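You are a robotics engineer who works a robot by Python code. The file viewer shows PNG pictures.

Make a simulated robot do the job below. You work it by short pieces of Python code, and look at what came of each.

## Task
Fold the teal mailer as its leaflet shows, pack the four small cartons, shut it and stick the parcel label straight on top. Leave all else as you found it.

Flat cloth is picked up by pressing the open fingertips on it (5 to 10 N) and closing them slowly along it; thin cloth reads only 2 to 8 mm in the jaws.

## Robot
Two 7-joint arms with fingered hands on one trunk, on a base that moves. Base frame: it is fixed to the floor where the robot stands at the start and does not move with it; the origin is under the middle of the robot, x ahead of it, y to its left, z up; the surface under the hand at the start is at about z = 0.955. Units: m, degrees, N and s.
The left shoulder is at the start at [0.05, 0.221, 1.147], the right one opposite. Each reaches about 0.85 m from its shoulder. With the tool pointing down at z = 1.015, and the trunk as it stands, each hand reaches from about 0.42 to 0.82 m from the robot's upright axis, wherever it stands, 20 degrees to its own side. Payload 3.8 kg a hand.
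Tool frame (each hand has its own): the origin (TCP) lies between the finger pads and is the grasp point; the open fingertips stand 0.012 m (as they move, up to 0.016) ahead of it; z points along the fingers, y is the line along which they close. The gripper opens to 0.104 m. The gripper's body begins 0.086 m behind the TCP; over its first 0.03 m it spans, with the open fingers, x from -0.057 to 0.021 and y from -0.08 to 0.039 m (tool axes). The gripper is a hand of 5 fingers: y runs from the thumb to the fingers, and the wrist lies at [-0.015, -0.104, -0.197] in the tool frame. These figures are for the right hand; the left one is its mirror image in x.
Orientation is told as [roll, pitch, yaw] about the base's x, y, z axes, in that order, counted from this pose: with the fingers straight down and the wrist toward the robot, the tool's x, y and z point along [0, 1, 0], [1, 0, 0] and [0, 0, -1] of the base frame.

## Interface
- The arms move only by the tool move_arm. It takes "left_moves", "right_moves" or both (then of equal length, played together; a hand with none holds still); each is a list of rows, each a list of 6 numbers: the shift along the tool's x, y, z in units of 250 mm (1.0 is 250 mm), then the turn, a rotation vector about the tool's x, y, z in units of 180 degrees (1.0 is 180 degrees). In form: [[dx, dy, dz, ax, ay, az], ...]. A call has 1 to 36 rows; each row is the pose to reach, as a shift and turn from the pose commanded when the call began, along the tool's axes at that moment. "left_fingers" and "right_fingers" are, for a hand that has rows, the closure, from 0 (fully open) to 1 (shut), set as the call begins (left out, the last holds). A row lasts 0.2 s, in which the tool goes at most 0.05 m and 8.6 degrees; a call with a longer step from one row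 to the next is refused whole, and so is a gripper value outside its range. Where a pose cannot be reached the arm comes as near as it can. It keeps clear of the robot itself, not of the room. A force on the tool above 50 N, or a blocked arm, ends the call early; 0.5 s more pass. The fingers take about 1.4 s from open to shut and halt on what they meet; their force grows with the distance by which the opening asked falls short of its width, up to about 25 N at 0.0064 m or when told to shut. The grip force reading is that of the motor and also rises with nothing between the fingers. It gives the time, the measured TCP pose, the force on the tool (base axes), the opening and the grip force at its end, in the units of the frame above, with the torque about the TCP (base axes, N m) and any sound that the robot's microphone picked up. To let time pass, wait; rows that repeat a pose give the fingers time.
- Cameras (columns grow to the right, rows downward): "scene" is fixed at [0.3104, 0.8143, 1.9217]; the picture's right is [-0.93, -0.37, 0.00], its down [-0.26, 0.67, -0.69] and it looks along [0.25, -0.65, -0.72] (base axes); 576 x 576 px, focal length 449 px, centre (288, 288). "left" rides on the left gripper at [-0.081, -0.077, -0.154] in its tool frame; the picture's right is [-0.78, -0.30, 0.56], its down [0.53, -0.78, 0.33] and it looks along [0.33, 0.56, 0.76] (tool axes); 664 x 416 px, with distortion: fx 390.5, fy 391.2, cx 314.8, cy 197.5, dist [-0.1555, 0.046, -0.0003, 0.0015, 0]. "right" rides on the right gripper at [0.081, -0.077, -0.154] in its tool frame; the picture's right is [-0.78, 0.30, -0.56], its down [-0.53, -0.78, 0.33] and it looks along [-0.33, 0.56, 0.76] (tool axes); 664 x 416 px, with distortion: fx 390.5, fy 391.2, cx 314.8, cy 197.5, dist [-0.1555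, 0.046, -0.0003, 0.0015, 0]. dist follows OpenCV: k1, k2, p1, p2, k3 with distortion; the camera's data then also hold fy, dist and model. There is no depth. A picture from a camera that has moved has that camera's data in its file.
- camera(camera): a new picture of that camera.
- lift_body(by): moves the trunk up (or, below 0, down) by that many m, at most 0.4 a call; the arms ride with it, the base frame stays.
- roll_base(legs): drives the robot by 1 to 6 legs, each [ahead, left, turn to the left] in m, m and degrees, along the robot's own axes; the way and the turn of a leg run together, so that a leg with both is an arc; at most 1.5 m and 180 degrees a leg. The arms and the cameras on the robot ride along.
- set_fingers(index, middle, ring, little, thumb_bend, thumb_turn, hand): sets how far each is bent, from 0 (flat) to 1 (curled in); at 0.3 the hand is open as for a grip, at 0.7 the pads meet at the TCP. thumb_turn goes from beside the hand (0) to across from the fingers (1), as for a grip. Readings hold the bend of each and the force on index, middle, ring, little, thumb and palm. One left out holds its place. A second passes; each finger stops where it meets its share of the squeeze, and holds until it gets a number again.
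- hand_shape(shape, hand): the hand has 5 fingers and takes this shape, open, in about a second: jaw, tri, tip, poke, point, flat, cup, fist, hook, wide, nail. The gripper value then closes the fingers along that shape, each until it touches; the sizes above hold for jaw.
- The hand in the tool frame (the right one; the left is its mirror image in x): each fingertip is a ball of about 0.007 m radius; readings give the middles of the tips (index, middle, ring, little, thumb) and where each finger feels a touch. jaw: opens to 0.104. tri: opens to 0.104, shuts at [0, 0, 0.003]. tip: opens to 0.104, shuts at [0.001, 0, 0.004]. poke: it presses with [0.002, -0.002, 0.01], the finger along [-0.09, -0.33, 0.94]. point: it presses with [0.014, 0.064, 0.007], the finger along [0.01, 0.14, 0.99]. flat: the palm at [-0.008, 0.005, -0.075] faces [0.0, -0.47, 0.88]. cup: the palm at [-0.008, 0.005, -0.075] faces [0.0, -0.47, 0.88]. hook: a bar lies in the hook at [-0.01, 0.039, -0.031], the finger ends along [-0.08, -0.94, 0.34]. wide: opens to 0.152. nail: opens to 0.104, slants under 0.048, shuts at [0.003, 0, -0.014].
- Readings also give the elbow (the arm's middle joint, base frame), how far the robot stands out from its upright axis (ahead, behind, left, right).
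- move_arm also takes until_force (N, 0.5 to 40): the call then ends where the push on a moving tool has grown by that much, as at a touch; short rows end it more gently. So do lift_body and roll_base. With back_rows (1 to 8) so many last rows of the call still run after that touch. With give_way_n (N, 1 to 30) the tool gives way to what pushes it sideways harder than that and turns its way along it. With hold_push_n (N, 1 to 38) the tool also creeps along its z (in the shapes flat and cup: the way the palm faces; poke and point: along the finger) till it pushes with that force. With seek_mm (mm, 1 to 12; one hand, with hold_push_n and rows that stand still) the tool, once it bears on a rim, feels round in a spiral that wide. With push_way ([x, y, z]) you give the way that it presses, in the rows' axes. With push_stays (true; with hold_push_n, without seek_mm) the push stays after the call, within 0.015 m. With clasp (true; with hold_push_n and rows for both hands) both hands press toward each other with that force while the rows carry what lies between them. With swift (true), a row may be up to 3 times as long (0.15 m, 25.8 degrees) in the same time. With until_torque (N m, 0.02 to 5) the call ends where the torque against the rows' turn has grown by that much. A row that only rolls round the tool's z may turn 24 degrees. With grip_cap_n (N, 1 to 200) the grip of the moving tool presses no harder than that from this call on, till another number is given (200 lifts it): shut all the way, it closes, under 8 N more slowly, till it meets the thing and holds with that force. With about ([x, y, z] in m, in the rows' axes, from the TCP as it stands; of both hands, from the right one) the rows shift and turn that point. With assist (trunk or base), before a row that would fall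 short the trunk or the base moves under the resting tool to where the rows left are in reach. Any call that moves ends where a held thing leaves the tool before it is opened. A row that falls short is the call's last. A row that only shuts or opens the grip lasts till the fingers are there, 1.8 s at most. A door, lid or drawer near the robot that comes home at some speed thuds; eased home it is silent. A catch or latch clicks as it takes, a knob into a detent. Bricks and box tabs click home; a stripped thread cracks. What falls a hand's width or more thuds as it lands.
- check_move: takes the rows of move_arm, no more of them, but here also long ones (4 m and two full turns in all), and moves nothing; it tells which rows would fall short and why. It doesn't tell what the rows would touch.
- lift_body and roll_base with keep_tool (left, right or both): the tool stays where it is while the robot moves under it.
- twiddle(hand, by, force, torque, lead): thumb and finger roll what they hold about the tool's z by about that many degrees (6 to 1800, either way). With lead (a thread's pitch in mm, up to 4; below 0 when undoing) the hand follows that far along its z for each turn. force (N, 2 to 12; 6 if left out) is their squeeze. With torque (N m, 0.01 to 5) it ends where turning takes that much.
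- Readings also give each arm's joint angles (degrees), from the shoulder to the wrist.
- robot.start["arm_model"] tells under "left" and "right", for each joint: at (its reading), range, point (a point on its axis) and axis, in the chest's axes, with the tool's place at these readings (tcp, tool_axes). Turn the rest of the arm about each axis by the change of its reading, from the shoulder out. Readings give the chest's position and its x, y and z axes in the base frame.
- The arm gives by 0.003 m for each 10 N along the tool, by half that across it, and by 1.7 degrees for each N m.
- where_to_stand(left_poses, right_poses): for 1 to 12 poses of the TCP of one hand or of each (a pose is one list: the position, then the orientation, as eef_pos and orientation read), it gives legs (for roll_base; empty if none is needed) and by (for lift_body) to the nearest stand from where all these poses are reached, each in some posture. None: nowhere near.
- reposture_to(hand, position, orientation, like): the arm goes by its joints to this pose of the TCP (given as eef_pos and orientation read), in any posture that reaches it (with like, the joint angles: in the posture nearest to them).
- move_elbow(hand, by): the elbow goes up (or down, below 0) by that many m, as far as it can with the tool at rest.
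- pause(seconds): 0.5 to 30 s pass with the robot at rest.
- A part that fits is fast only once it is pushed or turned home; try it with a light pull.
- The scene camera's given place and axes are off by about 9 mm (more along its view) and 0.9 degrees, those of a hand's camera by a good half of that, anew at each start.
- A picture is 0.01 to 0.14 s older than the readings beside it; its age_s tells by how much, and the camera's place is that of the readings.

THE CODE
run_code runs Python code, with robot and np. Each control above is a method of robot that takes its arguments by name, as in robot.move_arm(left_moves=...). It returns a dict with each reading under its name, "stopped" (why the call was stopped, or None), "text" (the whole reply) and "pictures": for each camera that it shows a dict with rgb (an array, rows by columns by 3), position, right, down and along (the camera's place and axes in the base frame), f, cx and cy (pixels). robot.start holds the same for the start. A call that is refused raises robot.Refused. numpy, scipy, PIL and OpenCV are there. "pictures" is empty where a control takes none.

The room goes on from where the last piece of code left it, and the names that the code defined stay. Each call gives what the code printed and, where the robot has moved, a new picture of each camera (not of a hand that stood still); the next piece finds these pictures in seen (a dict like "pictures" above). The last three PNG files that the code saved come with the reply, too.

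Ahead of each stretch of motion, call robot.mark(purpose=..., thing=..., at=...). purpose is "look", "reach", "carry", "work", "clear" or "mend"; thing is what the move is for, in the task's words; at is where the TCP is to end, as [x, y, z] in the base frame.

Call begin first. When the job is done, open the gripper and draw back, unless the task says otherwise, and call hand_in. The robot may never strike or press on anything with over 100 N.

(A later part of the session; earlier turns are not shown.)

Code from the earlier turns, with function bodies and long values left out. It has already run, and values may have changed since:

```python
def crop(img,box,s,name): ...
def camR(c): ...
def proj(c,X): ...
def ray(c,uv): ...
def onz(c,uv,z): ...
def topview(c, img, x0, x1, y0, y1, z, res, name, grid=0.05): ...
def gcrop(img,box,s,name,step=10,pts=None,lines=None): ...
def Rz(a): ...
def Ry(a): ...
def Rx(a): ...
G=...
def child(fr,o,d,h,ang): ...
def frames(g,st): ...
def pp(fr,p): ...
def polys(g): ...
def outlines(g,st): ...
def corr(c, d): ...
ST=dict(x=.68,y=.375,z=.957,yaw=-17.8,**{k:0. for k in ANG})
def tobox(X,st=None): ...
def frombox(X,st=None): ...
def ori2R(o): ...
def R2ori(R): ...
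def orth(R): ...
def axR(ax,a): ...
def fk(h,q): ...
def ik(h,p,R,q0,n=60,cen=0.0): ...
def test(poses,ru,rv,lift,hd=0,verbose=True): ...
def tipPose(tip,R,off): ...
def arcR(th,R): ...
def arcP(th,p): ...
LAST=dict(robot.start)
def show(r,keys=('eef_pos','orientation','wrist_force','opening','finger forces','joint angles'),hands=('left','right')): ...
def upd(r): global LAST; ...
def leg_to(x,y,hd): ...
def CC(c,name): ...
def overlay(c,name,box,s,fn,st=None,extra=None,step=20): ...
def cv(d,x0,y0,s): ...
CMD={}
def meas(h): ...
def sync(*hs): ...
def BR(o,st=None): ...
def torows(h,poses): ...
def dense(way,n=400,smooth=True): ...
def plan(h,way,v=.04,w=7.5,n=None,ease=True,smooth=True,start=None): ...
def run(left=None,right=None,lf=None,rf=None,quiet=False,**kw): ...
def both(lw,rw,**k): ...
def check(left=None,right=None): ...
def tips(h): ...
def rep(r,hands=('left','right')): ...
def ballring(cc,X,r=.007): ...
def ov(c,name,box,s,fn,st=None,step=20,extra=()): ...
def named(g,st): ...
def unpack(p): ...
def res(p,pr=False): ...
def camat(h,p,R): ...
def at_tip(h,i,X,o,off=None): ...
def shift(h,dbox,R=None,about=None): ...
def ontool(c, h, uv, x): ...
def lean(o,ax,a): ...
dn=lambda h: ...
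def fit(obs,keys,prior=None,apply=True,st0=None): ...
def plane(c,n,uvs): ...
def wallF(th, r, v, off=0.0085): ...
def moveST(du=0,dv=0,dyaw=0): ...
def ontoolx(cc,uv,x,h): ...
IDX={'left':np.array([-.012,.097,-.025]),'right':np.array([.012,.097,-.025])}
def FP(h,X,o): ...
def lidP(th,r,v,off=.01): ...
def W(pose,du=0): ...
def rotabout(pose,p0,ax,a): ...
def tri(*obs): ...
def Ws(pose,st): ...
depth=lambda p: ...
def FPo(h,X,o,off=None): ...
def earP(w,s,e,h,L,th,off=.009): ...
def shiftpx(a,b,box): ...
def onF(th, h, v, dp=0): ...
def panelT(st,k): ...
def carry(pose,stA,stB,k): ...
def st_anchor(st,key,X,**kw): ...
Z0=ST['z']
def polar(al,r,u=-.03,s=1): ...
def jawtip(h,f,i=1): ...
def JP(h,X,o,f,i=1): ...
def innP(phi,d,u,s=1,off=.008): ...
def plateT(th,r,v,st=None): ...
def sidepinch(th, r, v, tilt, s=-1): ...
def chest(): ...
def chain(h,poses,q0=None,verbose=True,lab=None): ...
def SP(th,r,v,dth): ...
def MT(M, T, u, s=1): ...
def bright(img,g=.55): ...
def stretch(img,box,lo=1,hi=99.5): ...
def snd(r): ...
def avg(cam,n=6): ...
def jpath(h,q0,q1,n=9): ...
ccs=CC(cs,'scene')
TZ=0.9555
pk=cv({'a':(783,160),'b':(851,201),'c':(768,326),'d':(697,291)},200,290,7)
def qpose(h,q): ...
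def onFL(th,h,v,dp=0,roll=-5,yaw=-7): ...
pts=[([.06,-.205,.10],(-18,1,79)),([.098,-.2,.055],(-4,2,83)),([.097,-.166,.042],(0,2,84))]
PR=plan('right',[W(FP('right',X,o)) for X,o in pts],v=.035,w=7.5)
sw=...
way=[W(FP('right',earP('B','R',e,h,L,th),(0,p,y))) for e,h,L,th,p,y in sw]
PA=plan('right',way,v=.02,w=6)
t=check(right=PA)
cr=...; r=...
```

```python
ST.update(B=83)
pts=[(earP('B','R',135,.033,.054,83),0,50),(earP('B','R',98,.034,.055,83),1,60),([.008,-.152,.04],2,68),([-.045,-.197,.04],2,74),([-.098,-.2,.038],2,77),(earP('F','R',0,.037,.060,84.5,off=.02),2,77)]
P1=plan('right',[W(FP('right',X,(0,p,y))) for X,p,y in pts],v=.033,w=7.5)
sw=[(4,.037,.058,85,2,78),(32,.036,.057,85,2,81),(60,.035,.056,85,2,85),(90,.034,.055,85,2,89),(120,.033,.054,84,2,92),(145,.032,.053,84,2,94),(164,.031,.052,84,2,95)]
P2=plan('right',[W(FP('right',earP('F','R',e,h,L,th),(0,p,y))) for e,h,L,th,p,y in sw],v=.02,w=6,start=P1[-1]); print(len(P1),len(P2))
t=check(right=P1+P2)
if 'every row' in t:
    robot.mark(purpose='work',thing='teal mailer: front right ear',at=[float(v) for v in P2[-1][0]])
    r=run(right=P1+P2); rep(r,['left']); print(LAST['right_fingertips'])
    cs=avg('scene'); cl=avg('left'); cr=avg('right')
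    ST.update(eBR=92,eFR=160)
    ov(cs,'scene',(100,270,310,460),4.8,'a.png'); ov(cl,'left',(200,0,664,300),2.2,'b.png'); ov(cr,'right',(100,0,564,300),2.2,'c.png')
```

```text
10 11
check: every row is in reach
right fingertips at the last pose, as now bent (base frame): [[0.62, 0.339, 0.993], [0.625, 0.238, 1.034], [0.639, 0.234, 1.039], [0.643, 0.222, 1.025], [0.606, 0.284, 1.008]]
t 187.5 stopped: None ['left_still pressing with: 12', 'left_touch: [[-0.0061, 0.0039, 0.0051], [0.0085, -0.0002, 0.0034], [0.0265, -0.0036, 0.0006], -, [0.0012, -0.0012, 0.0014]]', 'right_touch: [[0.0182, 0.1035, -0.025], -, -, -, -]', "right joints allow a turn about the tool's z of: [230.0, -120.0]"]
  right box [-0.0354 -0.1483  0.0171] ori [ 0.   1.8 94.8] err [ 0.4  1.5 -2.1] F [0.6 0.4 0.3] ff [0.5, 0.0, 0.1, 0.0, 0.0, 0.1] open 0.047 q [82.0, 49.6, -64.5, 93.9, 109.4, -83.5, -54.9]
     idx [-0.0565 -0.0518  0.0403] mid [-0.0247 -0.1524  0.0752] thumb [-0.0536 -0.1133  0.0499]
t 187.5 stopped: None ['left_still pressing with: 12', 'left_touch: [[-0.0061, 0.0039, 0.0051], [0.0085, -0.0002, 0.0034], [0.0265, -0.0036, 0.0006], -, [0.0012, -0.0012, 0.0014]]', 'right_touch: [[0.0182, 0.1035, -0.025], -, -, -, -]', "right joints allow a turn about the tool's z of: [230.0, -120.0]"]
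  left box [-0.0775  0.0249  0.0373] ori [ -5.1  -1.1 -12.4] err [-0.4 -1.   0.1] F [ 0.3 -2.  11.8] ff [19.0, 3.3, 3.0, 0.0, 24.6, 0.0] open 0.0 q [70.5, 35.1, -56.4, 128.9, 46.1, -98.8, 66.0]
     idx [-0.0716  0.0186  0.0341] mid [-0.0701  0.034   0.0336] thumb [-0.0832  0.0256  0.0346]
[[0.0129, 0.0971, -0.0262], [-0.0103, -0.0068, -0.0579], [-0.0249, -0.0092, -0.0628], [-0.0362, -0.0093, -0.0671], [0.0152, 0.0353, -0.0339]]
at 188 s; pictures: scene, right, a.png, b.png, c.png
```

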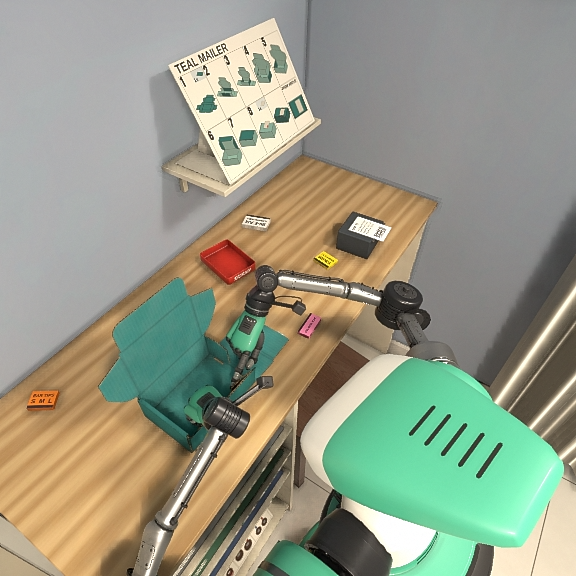

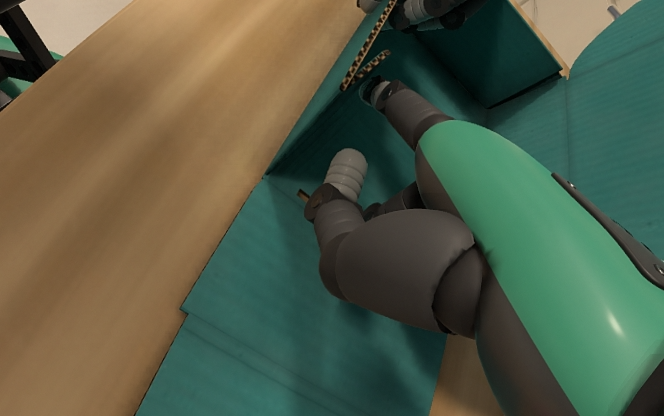

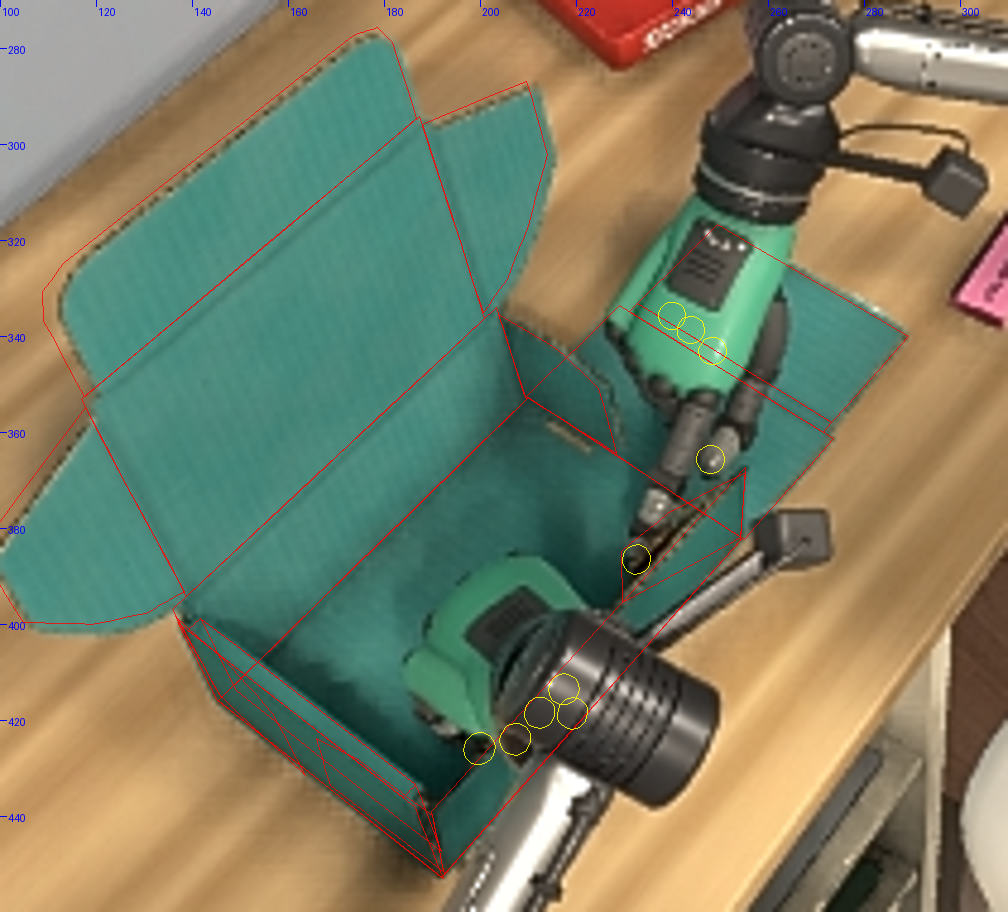

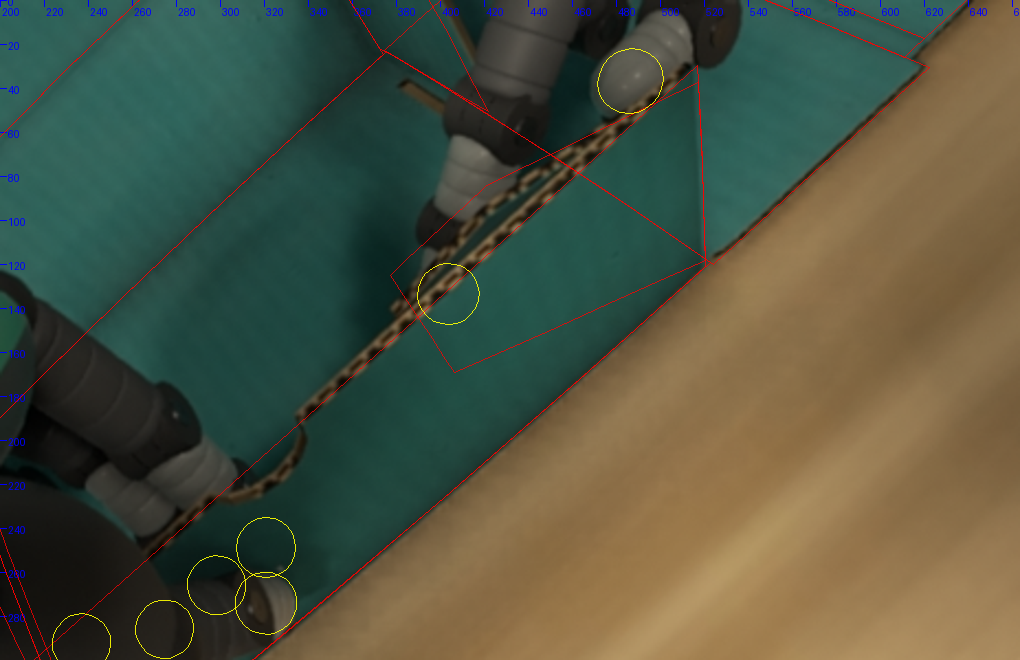

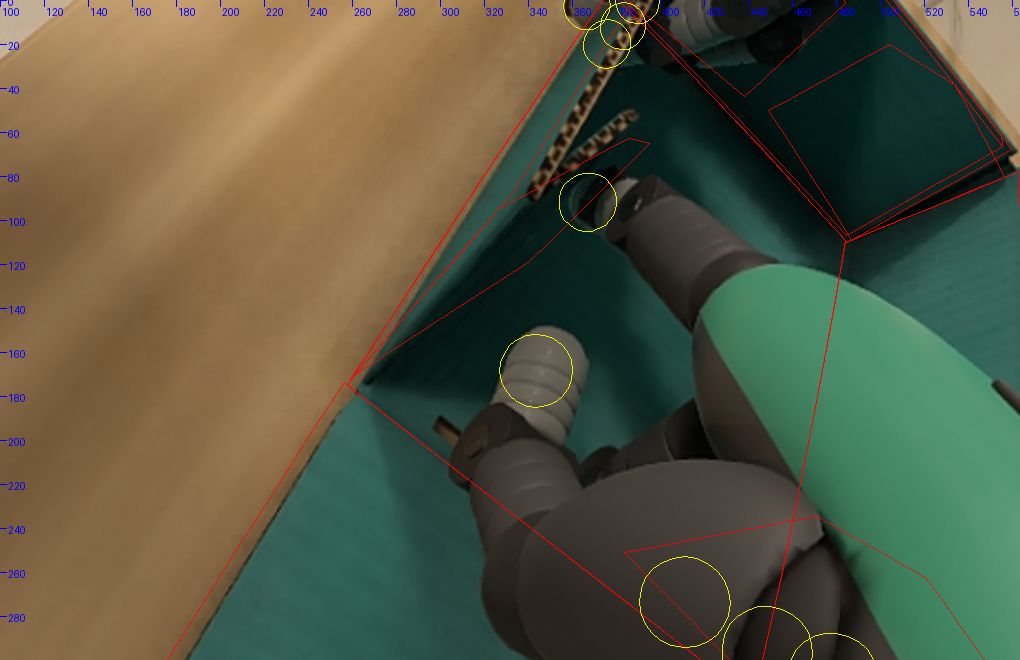

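```python
IDX['right']=np.array([.012,.093,-.021]); ST.update(B=84.5,eFR=90,eBR=90)
pinkC=onz(ccs,list(pk.values()),TZ+.016); print(tobox(pinkC).round(3).tolist())
pts=[(earP('F','R',135,.032,.054,84),2,93),(earP('F','R',98,.034,.055,84),2,91),([-.026,-.16,.036],2,90),([-.028,-.24,.034],3,90),([-.028,-.29,.026],4,90),([-.028,-.292,.014],4,90)]
PR=plan('right',[W(FP('right',X,(0,p,y))) for X,p,y in pts],v=.028); print(len(PR),[round(float(tobox(p+R@IDX['right'])[1]),3) for p,R in PR])
stF=dict(ST); stF.update(pitch=0,roll=0); XBL=named(G,stF)['baseBL']
stUp=st_anchor(stF,'baseBL',XBL,pitch=11,roll=-5)
N=named(G,stUp)
for k in ['innFR','innBR','baseFL']: print(k,tobox(N[k]).round(4))
sync('left'); Lflat=CMD['left']
Lup=carry(Lflat,stF,stUp,'base'); Lup=(Lup[0]+[0,0,.004],Lup[1])
k0=len(PR)-2
PL=[Lflat]*k0+plan('left',[Lup],n=5)
t=check(left=PL,right=PR)
```

```text
[[-0.07, -0.37, 0.014], [-0.103, -0.368, 0.014], [-0.111, -0.298, 0.014], [-0.08, -0.296, 0.014]]
11 [-0.065, -0.086, -0.111, -0.137, -0.162, -0.187, -0.213, -0.239, -0.265, -0.29, -0.292]
innFR [-0.0593 -0.2638  0.0593]
innBR [ 0.0745 -0.2638  0.0332]
baseFL [-0.0715  0.11    0.0283]
check: every row is in reach
left fingertips at the last pose, as now bent (base frame): [[0.632, 0.417, 1.024], [0.637, 0.432, 1.022], [0.641, 0.449, 1.022], [0.653, 0.463, 1.03], [0.623, 0.427, 1.026]]
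right fingertips at the last pose, as now bent (base frame): [[0.588, 0.11, 0.975], [0.586, 0.005, 1.014], [0.6, 0.0, 1.019], [0.61, -0.003, 1.023], [0.571, 0.052, 0.987]]
at 188 s; pictures: scene
```

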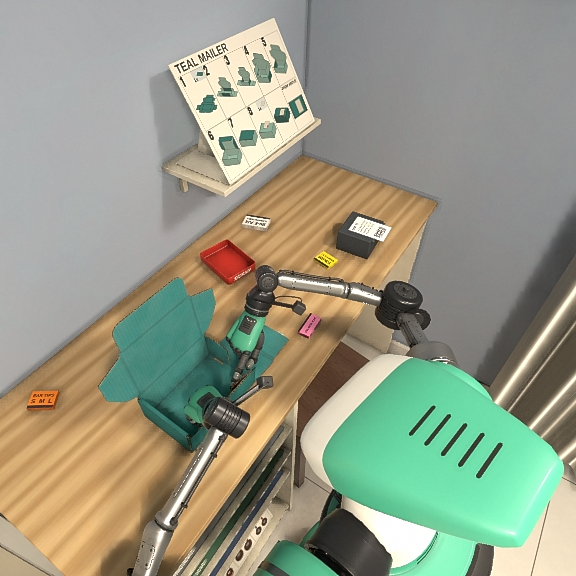

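```python
robot.mark(purpose='reach',thing='teal mailer: right side wall',at=[float(v) for v in PR[-1][0]])
r=run(left=PL,right=PR); snd(r)
cs=avg('scene'); cl=avg('left'); cr=avg('right')
ov(cs,'scene',(100,270,330,460),4.4,'a.png',stUp); ov(cl,'left',(200,0,664,300),2.2,'b.png',stUp); ov(cr,'right',(200,0,664,300),2.2,'c.png',stUp)
```

```text
t 191.5 stopped: None ['left_touch: [[-0.0061, 0.0029, 0.0036], [0.0102, -0.0002, 0.0041], [0.0268, -0.0031, 0.0002], -, [0.0011, -0.0011, 0.0031]]', "left joints allow a turn about the tool's z of: [200.0, -140.0]", "right joints allow a turn about the tool's z of: [250.0, -90.0]"]
  left box [-0.0658  0.0292  0.0727] ori [-12.2   9.  -12.3] err [ 0.4  0.8 -4. ] F [ 0.1 -0.3  0.5] ff [16.0, 2.9, 3.4, 0.0, 22.4, 0.0] open 0.0 q [72.5, 32.8, -48.2, 119.4, 60.7, -101.1, 63.2]
     idx [-0.0605  0.0227  0.0689] mid [-0.0599  0.0386  0.0662] thumb [-0.0718  0.0316  0.0709]
  right box [-0.0156 -0.3842 -0.0018] ori [ 0.3  3.7 90.1] err [ 0.4  2.  -1.3] F [-0.4 -0.8 -0.3] ff [0.1, 0.1, 0.0, 0.0, 0.0, 0.0] open 0.0512 q [81.2, 60.7, -61.8, 67.9, 110.7, -97.2, -83.7]
     idx [-0.0281 -0.2804  0.0246] mid [-0.005  -0.3873  0.0564] thumb [-0.0307 -0.3468  0.0298]
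['time_s: 191.5']
at 192 s; pictures: scene, right, left, a.png, b.png, c.png
```

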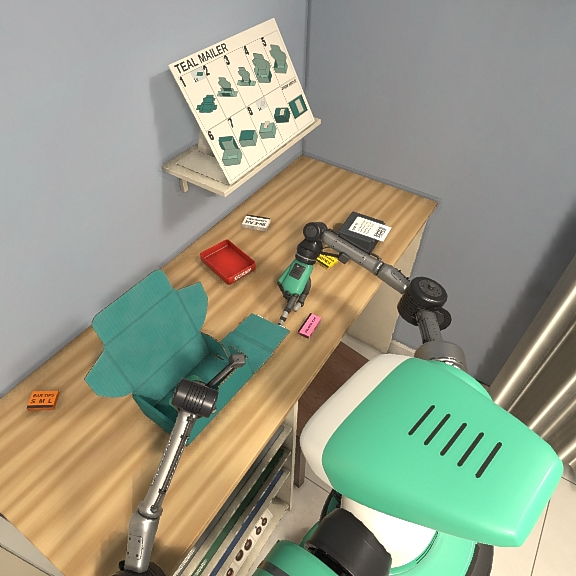

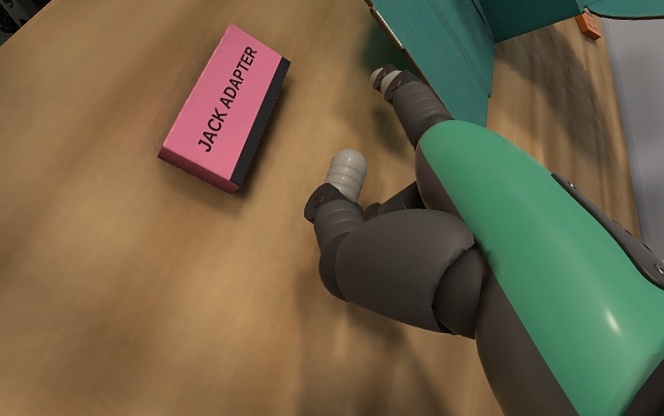

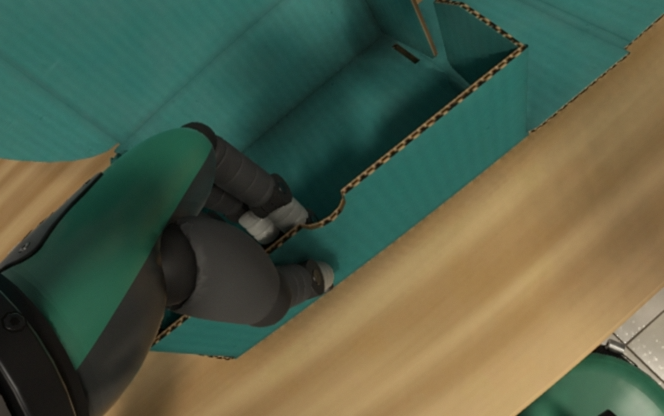

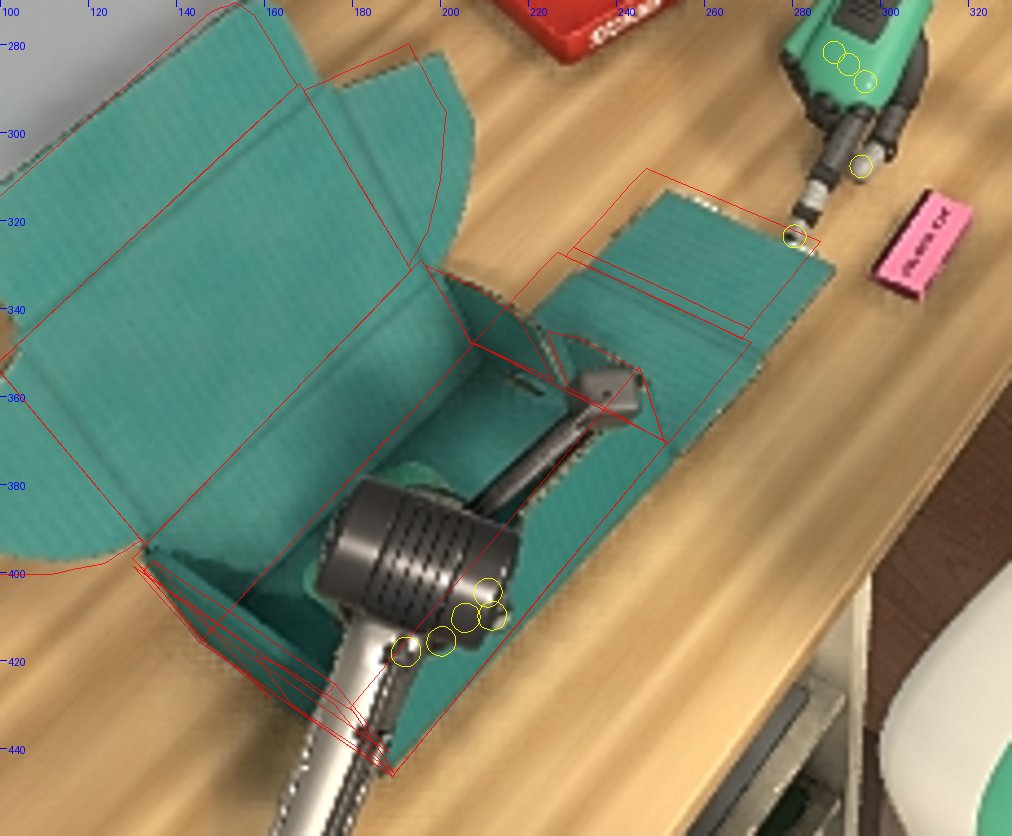

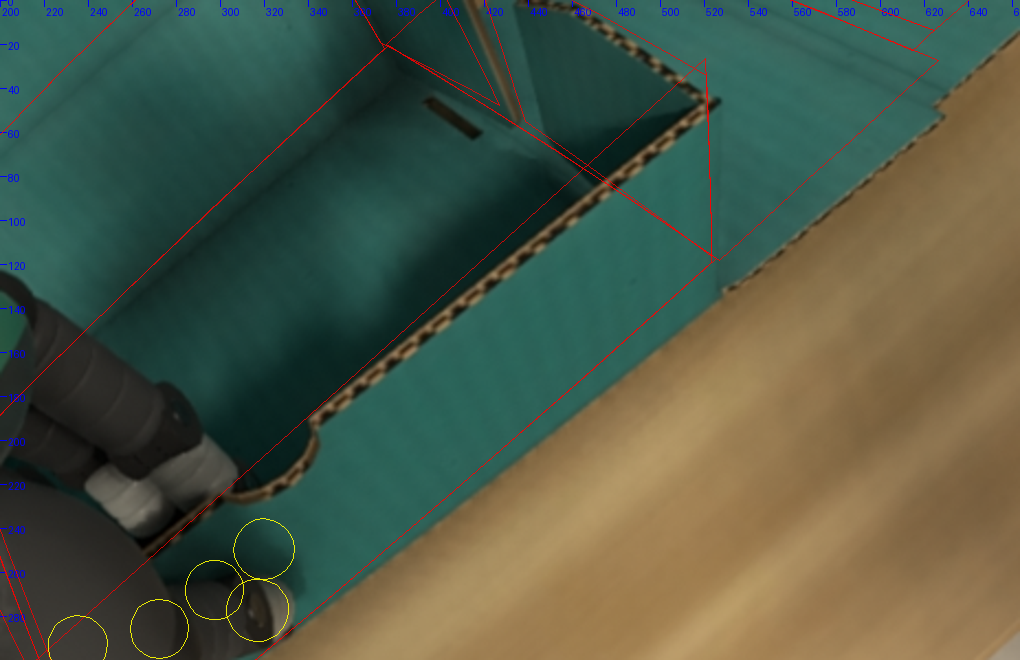

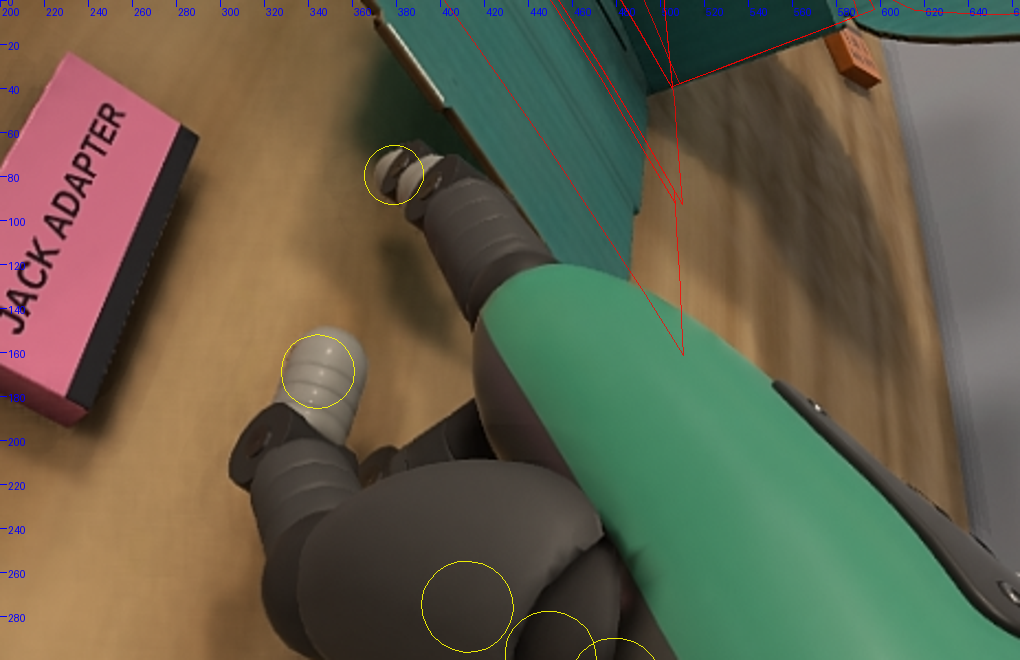

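```python
CR_pink=cr; CS_pink=cs
o=cv({'innBR':(669,189),'innFR':(837,269),'slotBR':(524,384),'d1R':(440,53),'baseBL':(203,642)},100,270,4.4)
ol=cv({'slotBR':(453,118),'nR':(314,420),'topFR':(718,100),'baseFR':(724,294),'outFR':(945,118),'baseFL':(236,357)},200,0,2.2); ol['baseFL']=(236,357)
orr=cv({'outBR':(638,212),'baseBR':(648,95)},200,0,2.2)
stL=fit([('scene',cs,o),('left',cl,ol),('right',cr,orr)],['x','y','z','yaw','pitch','roll','F','B','oR'],apply=False,st0=stUp)
N=named(G,stL)
for k in ['innFR','innBR','baseFL','baseBL','baseBR']: print(k,tobox(N[k]).round(4))
print(LAST['right_fingertips'],LAST['right_bend'])
gcrop(cr['rgb'],(140,10,310,210),5,'a.png',10); ov(cr,'right',(200,0,664,300),2.2,'c.png',stL)
```

```text
fit rms 0.56 {'x': '0.6880+-0.0006', 'y': '0.3798+-0.0005', 'z': '0.9754+-0.0009', 'yaw': '-16.4+-0.2', 'pitch': '11.3+-0.5', 'roll': '-3.0+-0.4', 'F': '86.2+-1.1', 'B': '85.4+-0.8', 'oR': '-0.3+-0.8'}
innFR [-0.0719 -0.2623  0.0445]
innBR [ 0.0617 -0.2671  0.0178]
baseFL [-0.0681  0.1125  0.0269]
baseBL [ 0.0773  0.1073 -0.0021]
baseBR [ 0.0717 -0.1124  0.0093]
[[0.0124, 0.1019, -0.033], [-0.0103, -0.0068, -0.0579], [-0.0249, -0.0092, -0.0628], [-0.0362, -0.0093, -0.0671], [0.0152, 0.0353, -0.0339]] [0.0, 1.0, 1.0, 1.0, 1.0, 0.88]
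at 192 s; pictures: a.png, c.png
```

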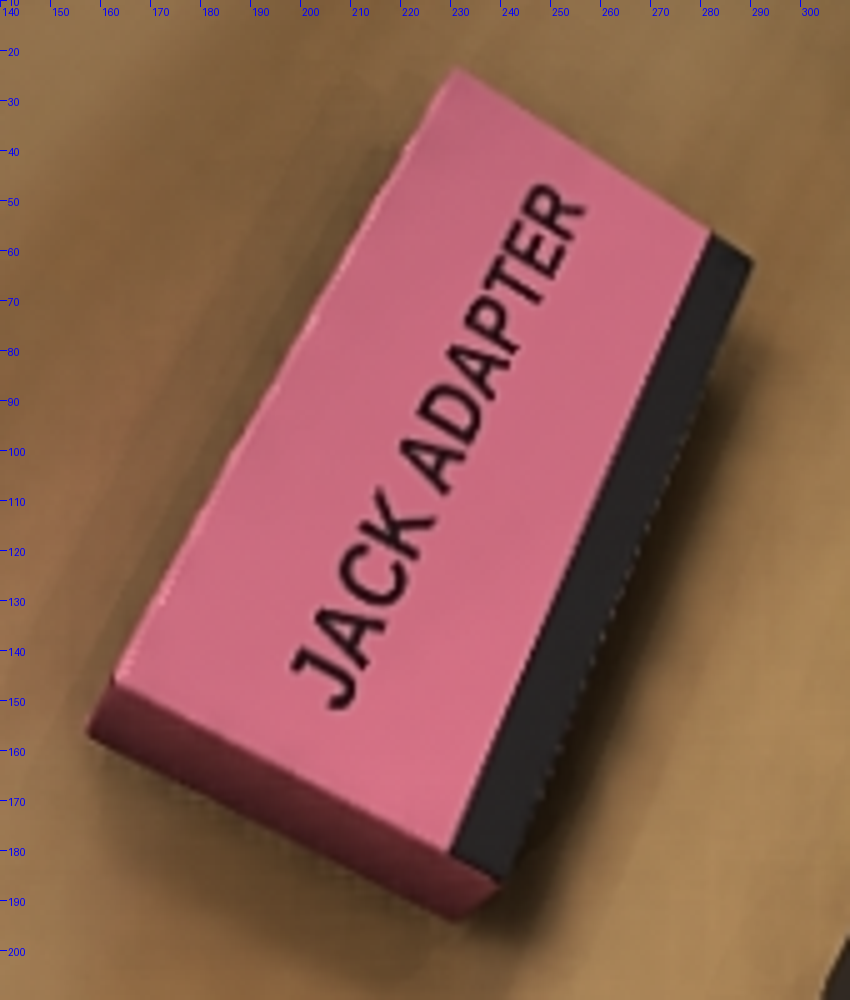

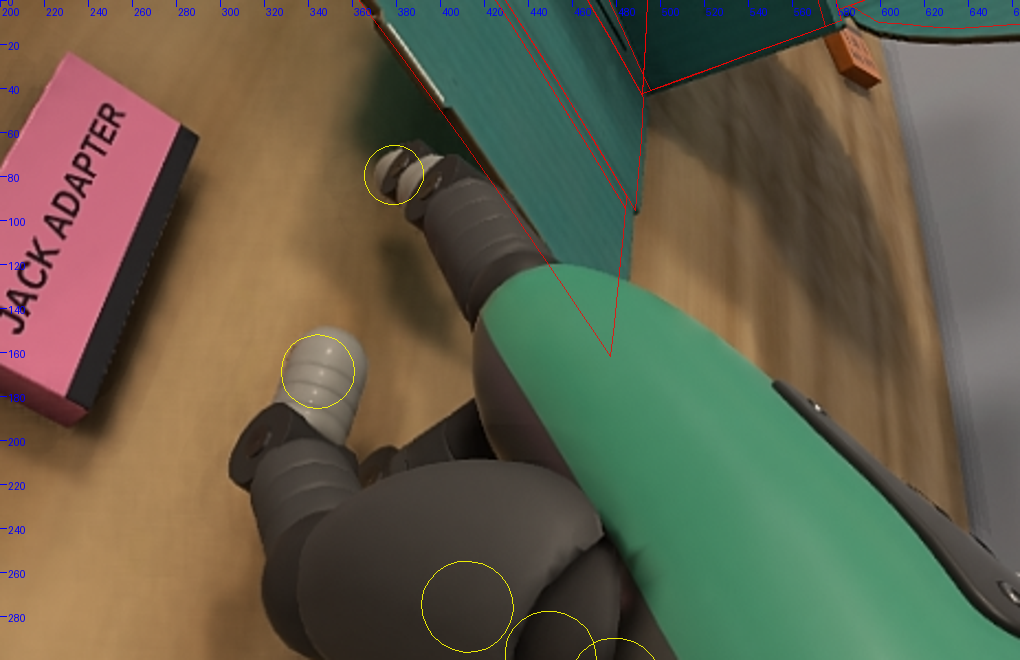

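```python
pkR=cv({'d':(754,262),'c':(457,66),'b':(114,680),'a':(501,885)},140,10,5)
IDX['right']=np.array([.012,.099,-.028]); sync()
XBL=named(G,stL)['baseBL'].copy(); XBL[2]=Z0
stT=st_anchor(stL,'baseBL',XBL,pitch=0,roll=0,oR=0)
Ldn=carry(CMD['left'],stL,stT,'base'); Ldn=(Ldn[0]+[0,0,-.004],Ldn[1])
ST.update(stT); print(tobox(Ldn[0]).round(4),R2ori(Rz(-ST['yaw'])@Ldn[1]).round(1),'tip',tobox(tips('right')[0]).round(4))
u0=-.027
P0=plan('right',[W(FP('right',[u0,-.276,.013],(0,7,90))),W(FP('right',[u0,-.249,.012],(0,7,90)))],n=4,ease=False)
pts=[([u0,-.236,.02],5,90),([u0,-.228,.04],-3,90),([u0,-.214,.072],-14,90),(polar(50,.13,u0,-1),-23,90),(polar(64,.133,u0,-1),-28,90),(polar(76,.135,u0,-1),-30,90)]
way=[W(FP('right',X,(0,p,y))) for X,p,y in pts]
P1=plan('right',way[:2],n=5,ease=False,start=P0[-1]); P2=plan('right',way[2:],v=.022,w=6,start=P1[-1],ease=False)
P2=P2[:-1]+plan('right',[P2[-1]],n=2,start=P2[-2],ease=False)
PL=[CMD['left']]*4+plan('left',[Ldn],n=6)
PR=P0+P1+P2
t=check(left=PL,right=PR)
if 'every row' in t:
    robot.mark(purpose='work',thing='teal mailer: right side wall',at=[float(v) for v in PR[-1][0]])
    r=run(left=PL,right=PR); snd(r)
    cs=avg('scene'); cl=avg('left'); cr=avg('right')
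    ST.update(oR=71,sR=16)
    ov(cs,'scene',(100,270,330,460),4.4,'a.png'); ov(cl,'left',(200,0,664,300),2.2,'b.png'); ov(cr,'right',(100,0,564,300),2.2,'c.png')
```

```text
[-0.078   0.0245  0.0375] [ -7.2  -1.6 -10.2] tip [-0.0172 -0.2812  0.0246]
check: every row is in reach
left fingertips at the last pose, as now bent (base frame): [[0.62, 0.418, 0.99], [0.626, 0.433, 0.988], [0.631, 0.45, 0.99], [0.64, 0.464, 1.0], [0.611, 0.43, 0.99]]
right fingertips at the last pose, as now bent (base frame): [[0.619, 0.251, 1.093], [0.611, 0.142, 1.061], [0.624, 0.134, 1.064], [0.634, 0.128, 1.067], [0.6, 0.197, 1.061]]
t 195.4 stopped: None ['left_touch: [[-0.0065, 0.0027, 0.0041], [0.0098, 0.0007, 0.0045], [0.0284, -0.0029, -0.0003], -, [0.0015, -0.0013, 0.0027]]', 'right_touch: [[0.0158, 0.1122, -0.0445], -, -, -, -]', "left joints allow a turn about the tool's z of: [230.0, -140.0]", "right joints allow a turn about the tool's z of: [250.0, -100.0]"]
  left box [-0.0796  0.0232  0.0384] ori [ -6.9  -1.8 -10.7] err [-1.6 -1.3  0.9] F [ 1.2 -0.4  5.3] ff [16.7, 3.5, 4.7, 0.0, 23.0, 0.1] open 0.0 q [68.3, 36.7, -54.7, 130.5, 45.9, -96.7, 65.8]
     idx [-0.0734  0.017   0.0354] mid [-0.0717  0.0327  0.0338] thumb [-0.0851  0.0255  0.0356]
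  right box [-0.0134 -0.2158  0.0565] ori [ -0.1 -29.6  89.9] err [ 1.6 -1.4 -0.7] F [-0.8 -1.  -0.6] ff [0.6, 0.0, 0.1, 0.0, 0.1, 0.1] open 0.0558 q [70.3, 61.4, -54.4, 83.6, 139.7, -78.9, -75.0]
     idx [-0.0256 -0.147   0.1482] mid [-0.0033 -0.2503  0.1035] thumb [-0.0286 -0.2018  0.1034]
['time_s: 195.4']
at 195 s; pictures: scene, right, left, a.png, b.png, c.png
```

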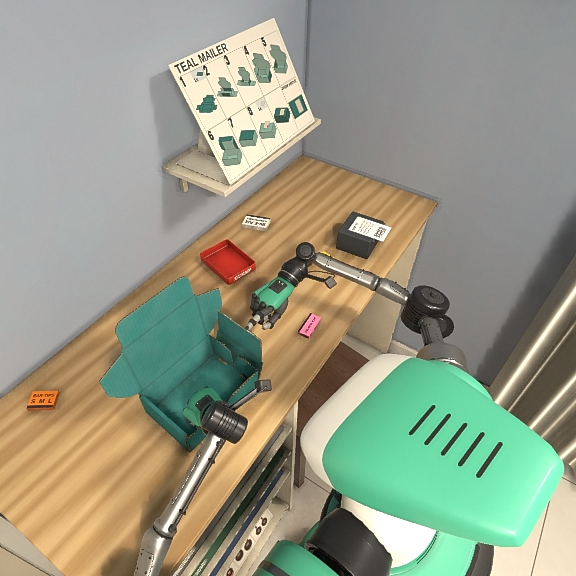

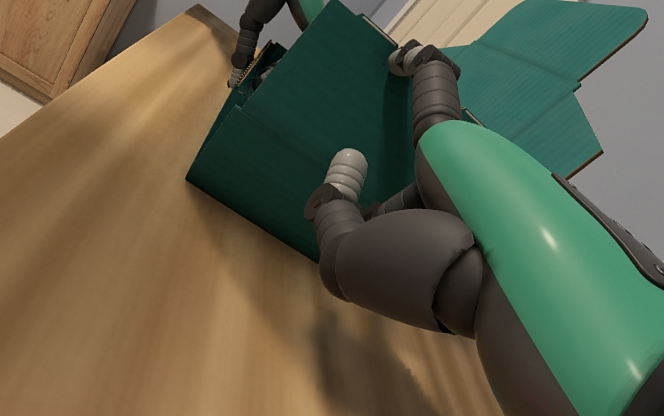

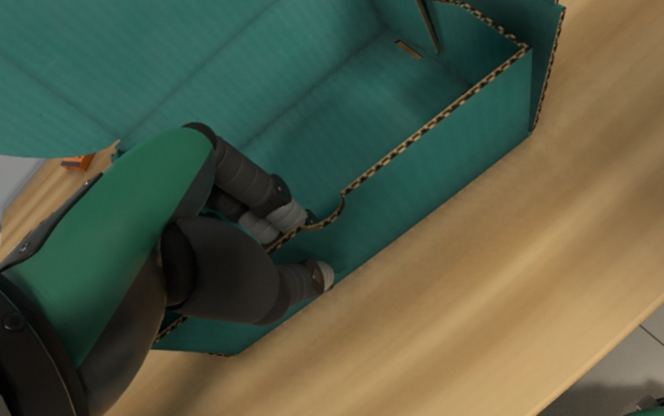

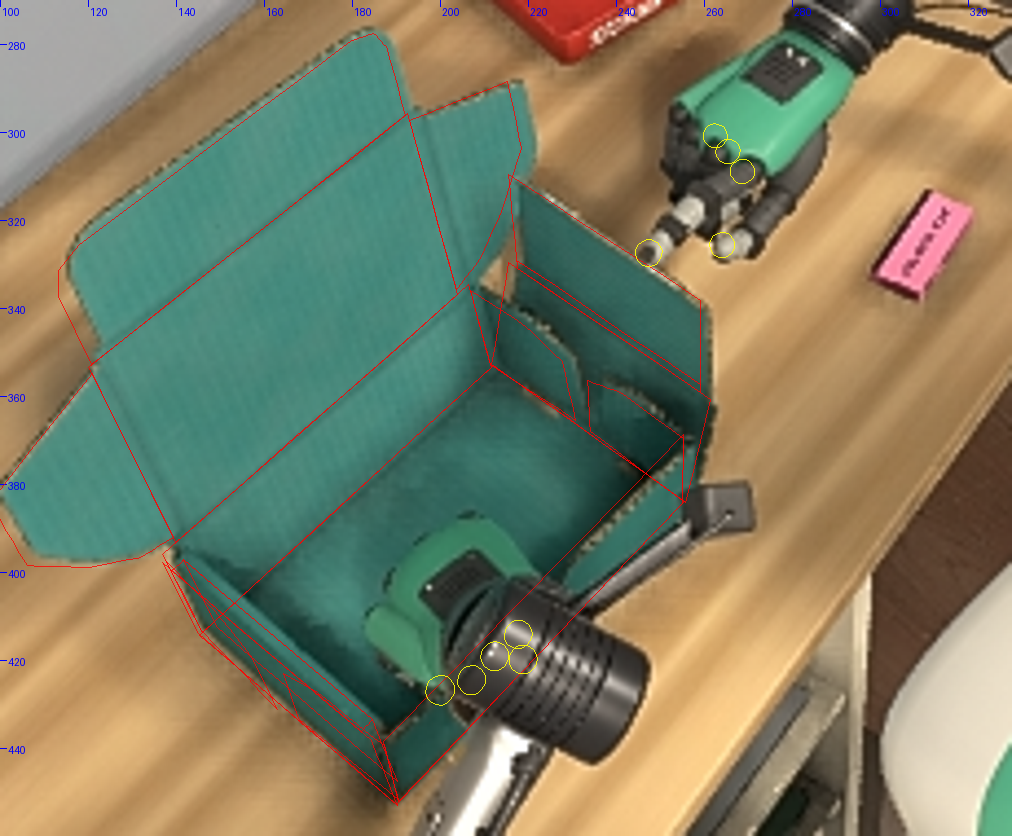

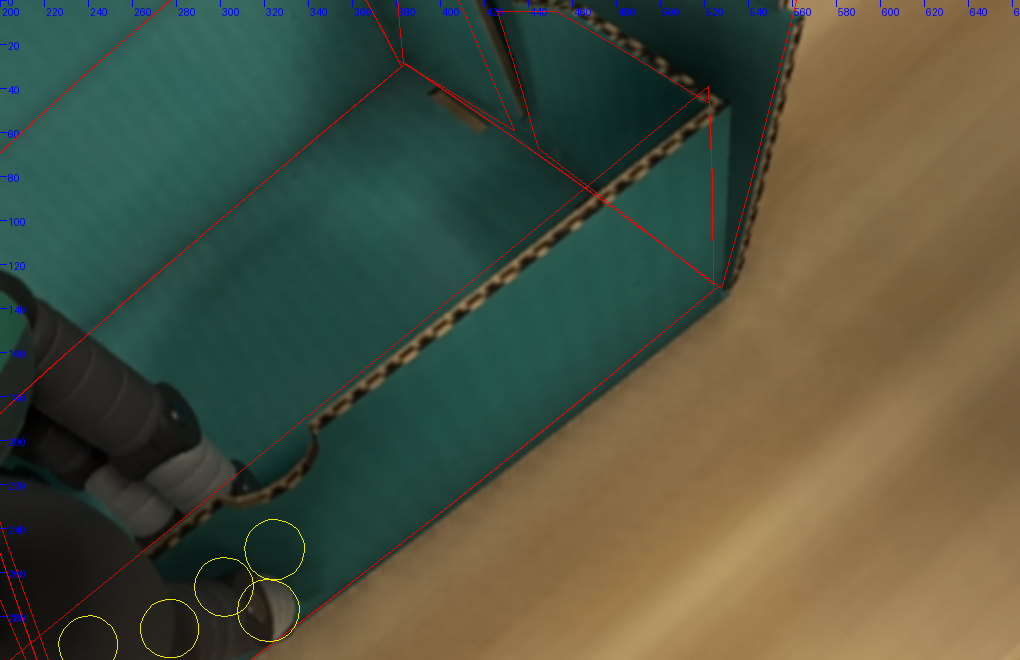

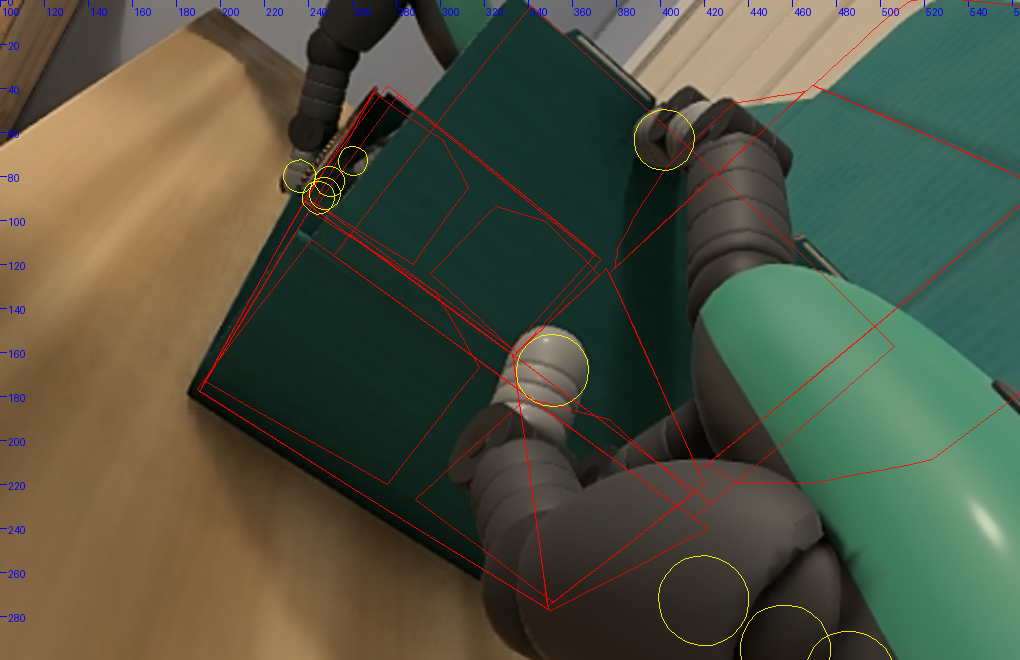

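```python
o=cv({'innBR':(517,177),'innFR':(709,306),'d1R':(520,80),'baseFL':(399,803)},100,270,4.4)
ol=cv({'slotBR':(459,111),'nR':(314,425),'topFR':(728,104),'baseFR':(729,294),'outFR':(802,17)},200,0,2.2); ol['baseFL']=(235,356)
orr=cv({'outFR':(283,219),'baseFR':(188,393)},100,0,2.2)
fit([('scene',cs,o),('left',cl,ol),('right',cr,orr)],['x','y','yaw','F','B','oR','sR'])
f=.25
pts=[([-.016,-.14,.118],-30),(innP(10,.052,-.012,-1),-30),(innP(30,.050,-.012,-1),-28),(innP(50,.05,-.01,-1),-26),(innP(72,.05,-.006,-1),-24)]
P1,f1=MT((.056,.0775),(.1425,.043),-.014,-1)
PR=plan('right',[W(JP('right',X,(0,p,90),f)) for X,p in pts]+[W(P1)],v=.016,w=5); print(len(PR))
t=check(right=PR)
if 'every row' in t:
    robot.mark(purpose='work',thing='teal mailer: right inner wall',at=[float(v) for v in PR[-1][0]])
    r=run(right=[CMD['right']],left=[shift('left',[0,0,-.0015])],rf=f); print(LAST['right_fingertips'])
```

```text
fit rms 0.96 {'x': '0.6831+-0.0005', 'y': '0.3792+-0.0005', 'yaw': '-17.8+-0.2', 'F': '85.7+-0.6', 'B': '85.0+-0.6', 'oR': '73.4+-0.8', 'sR': '12.3+-1.6'}
12
check: every row is in reach
right fingertips at the last pose, as now bent (base frame): [[0.652, 0.369, 1.102], [0.64, 0.258, 1.071], [0.653, 0.249, 1.075], [0.663, 0.244, 1.079], [0.63, 0.312, 1.065]]
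t 196.1 stopped: None ['left_touch: [[-0.0056, 0.0028, 0.0039], [0.0102, -0.0003, 0.0038], [0.0275, -0.0022, -0.0004], -, [0.0008, -0.0003, 0.0028]]', 'right_touch: [-, [-0.0112, 0.0656, -0.0364], -, -, -]', "left joints allow a turn about the tool's z of: [230.0, -140.0]", "right joints allow a turn about the tool's z of: [250.0, -100.0]"]
  left box [-0.078   0.0228  0.0382] ori [-7.1 -1.9 -9.2] err [-1.3 -1.5  2.2] F [0.3 0.5 9.6] ff [17.0, 3.8, 4.0, 0.0, 23.7, 0.0] open 0.0 q [68.2, 36.6, -54.7, 130.4, 45.7, -96.6, 65.8]
     idx [-0.0716  0.0168  0.0352] mid [-0.0702  0.0328  0.0335] thumb [-0.0836  0.025   0.0353]
  right box [-0.0064 -0.2142  0.0562] ori [ -0.2 -29.6  91.4] err [ 1.2 -1.3 -1. ] F [-0.6 -0.3 -0.5] ff [0.1, 0.7, 0.1, 0.0, 0.0, 0.2] open 0.0603 q [70.2, 61.4, -54.4, 83.6, 139.7, -78.9, -75.1]
     idx [-0.012  -0.1892  0.0633] mid [ 0.003  -0.1788  0.072 ] thumb [-0.0074 -0.2483  0.032 ]
[[0.005, 0.0253, 0.0062], [-0.0103, 0.0383, 0.0036], [-0.0274, 0.0398, 0.0002], [-0.0417, 0.0415, -0.0118], [0.0019, -0.0416, 0.0042]]
at 196 s; pictures: scene, right
```

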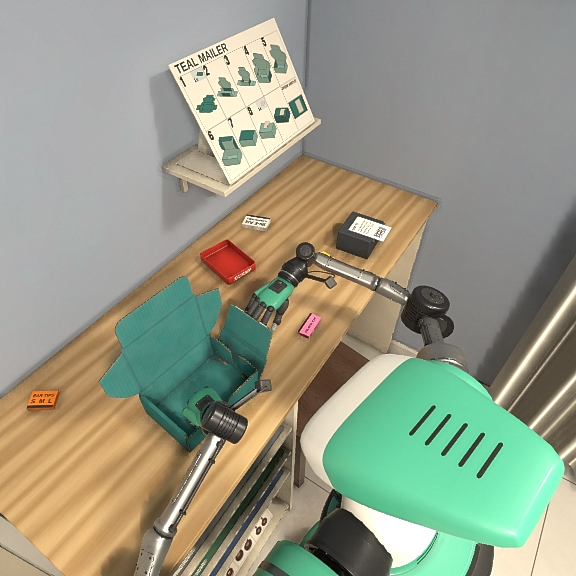

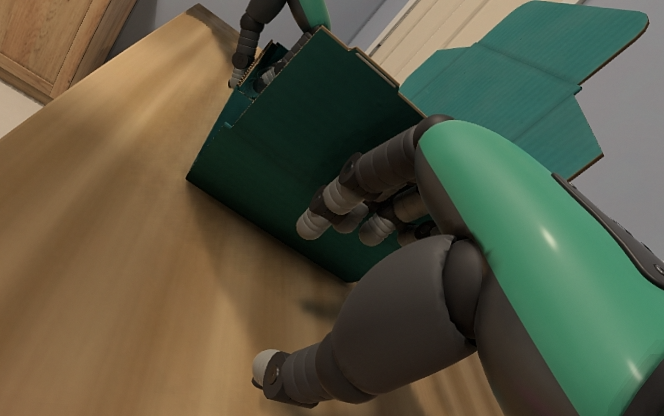

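```python
r=run(right=PR); rep(r,['left'])
P2,f2=MT((.062,.05),(.119,.04),-.014,-1)
cs=avg('scene'); cl=avg('left'); cr=avg('right')
ST.update(oR=90,sR=85,iR=10)
ov(cs,'scene',(100,270,330,460),4.4,'a.png'); ov(cl,'left',(200,0,664,300),2.2,'b.png'); ov(cr,'right',(100,50,564,416),2.2,'c.png')
```

```text
t 199.4 stopped: None ['left_touch: [[-0.0071, 0.003, 0.0047], [0.0099, -0.0003, 0.0041], [0.0271, -0.0018, 0.0008], -, [0.0002, -0.0002, 0.0034]]', 'right_touch: [[0.0065, 0.0429, 0.0097], [-0.0107, 0.0463, 0.0121], -, -, -]', "right joints allow a turn about the tool's z of: [210.0, -130.0]"]
  right box [-0.015  -0.0995  0.0625] ori [ -0.4 -21.8  90.3] err [-1.   1.3 -1.4] F [-0.9 -0.4  2. ] ff [0.4, 1.8, 0.0, 0.0, 0.1, 0.0] open 0.0771 q [77.4, 52.9, -60.2, 95.2, 125.5, -67.0, -56.2]
     idx [-0.0213 -0.0557  0.0762] mid [-0.0045 -0.0542  0.077 ] thumb [-0.0145 -0.1424  0.0427]
t 199.4 stopped: None ['left_touch: [[-0.0071, 0.003, 0.0047], [0.0099, -0.0003, 0.0041], [0.0271, -0.0018, 0.0008], -, [0.0002, -0.0002, 0.0034]]', 'right_touch: [[0.0065, 0.0429, 0.0097], [-0.0107, 0.0463, 0.0121], -, -, -]', "right joints allow a turn about the tool's z of: [210.0, -130.0]"]
  left box [-0.078   0.024   0.0374] ori [-7.1 -1.9 -9.2] err [-1.3 -0.4  1.4] F [0.3 1.6 8.4] ff [18.9, 3.4, 3.7, 0.0, 24.3, 0.1] open 0.0 q [68.4, 36.6, -54.5, 130.4, 45.9, -96.9, 65.9]
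     idx [-0.0721  0.0165  0.0342] mid [-0.0703  0.0339  0.0327] thumb [-0.0838  0.024   0.0344]
at 199 s; pictures: scene, right, a.png, b.png, c.png
```

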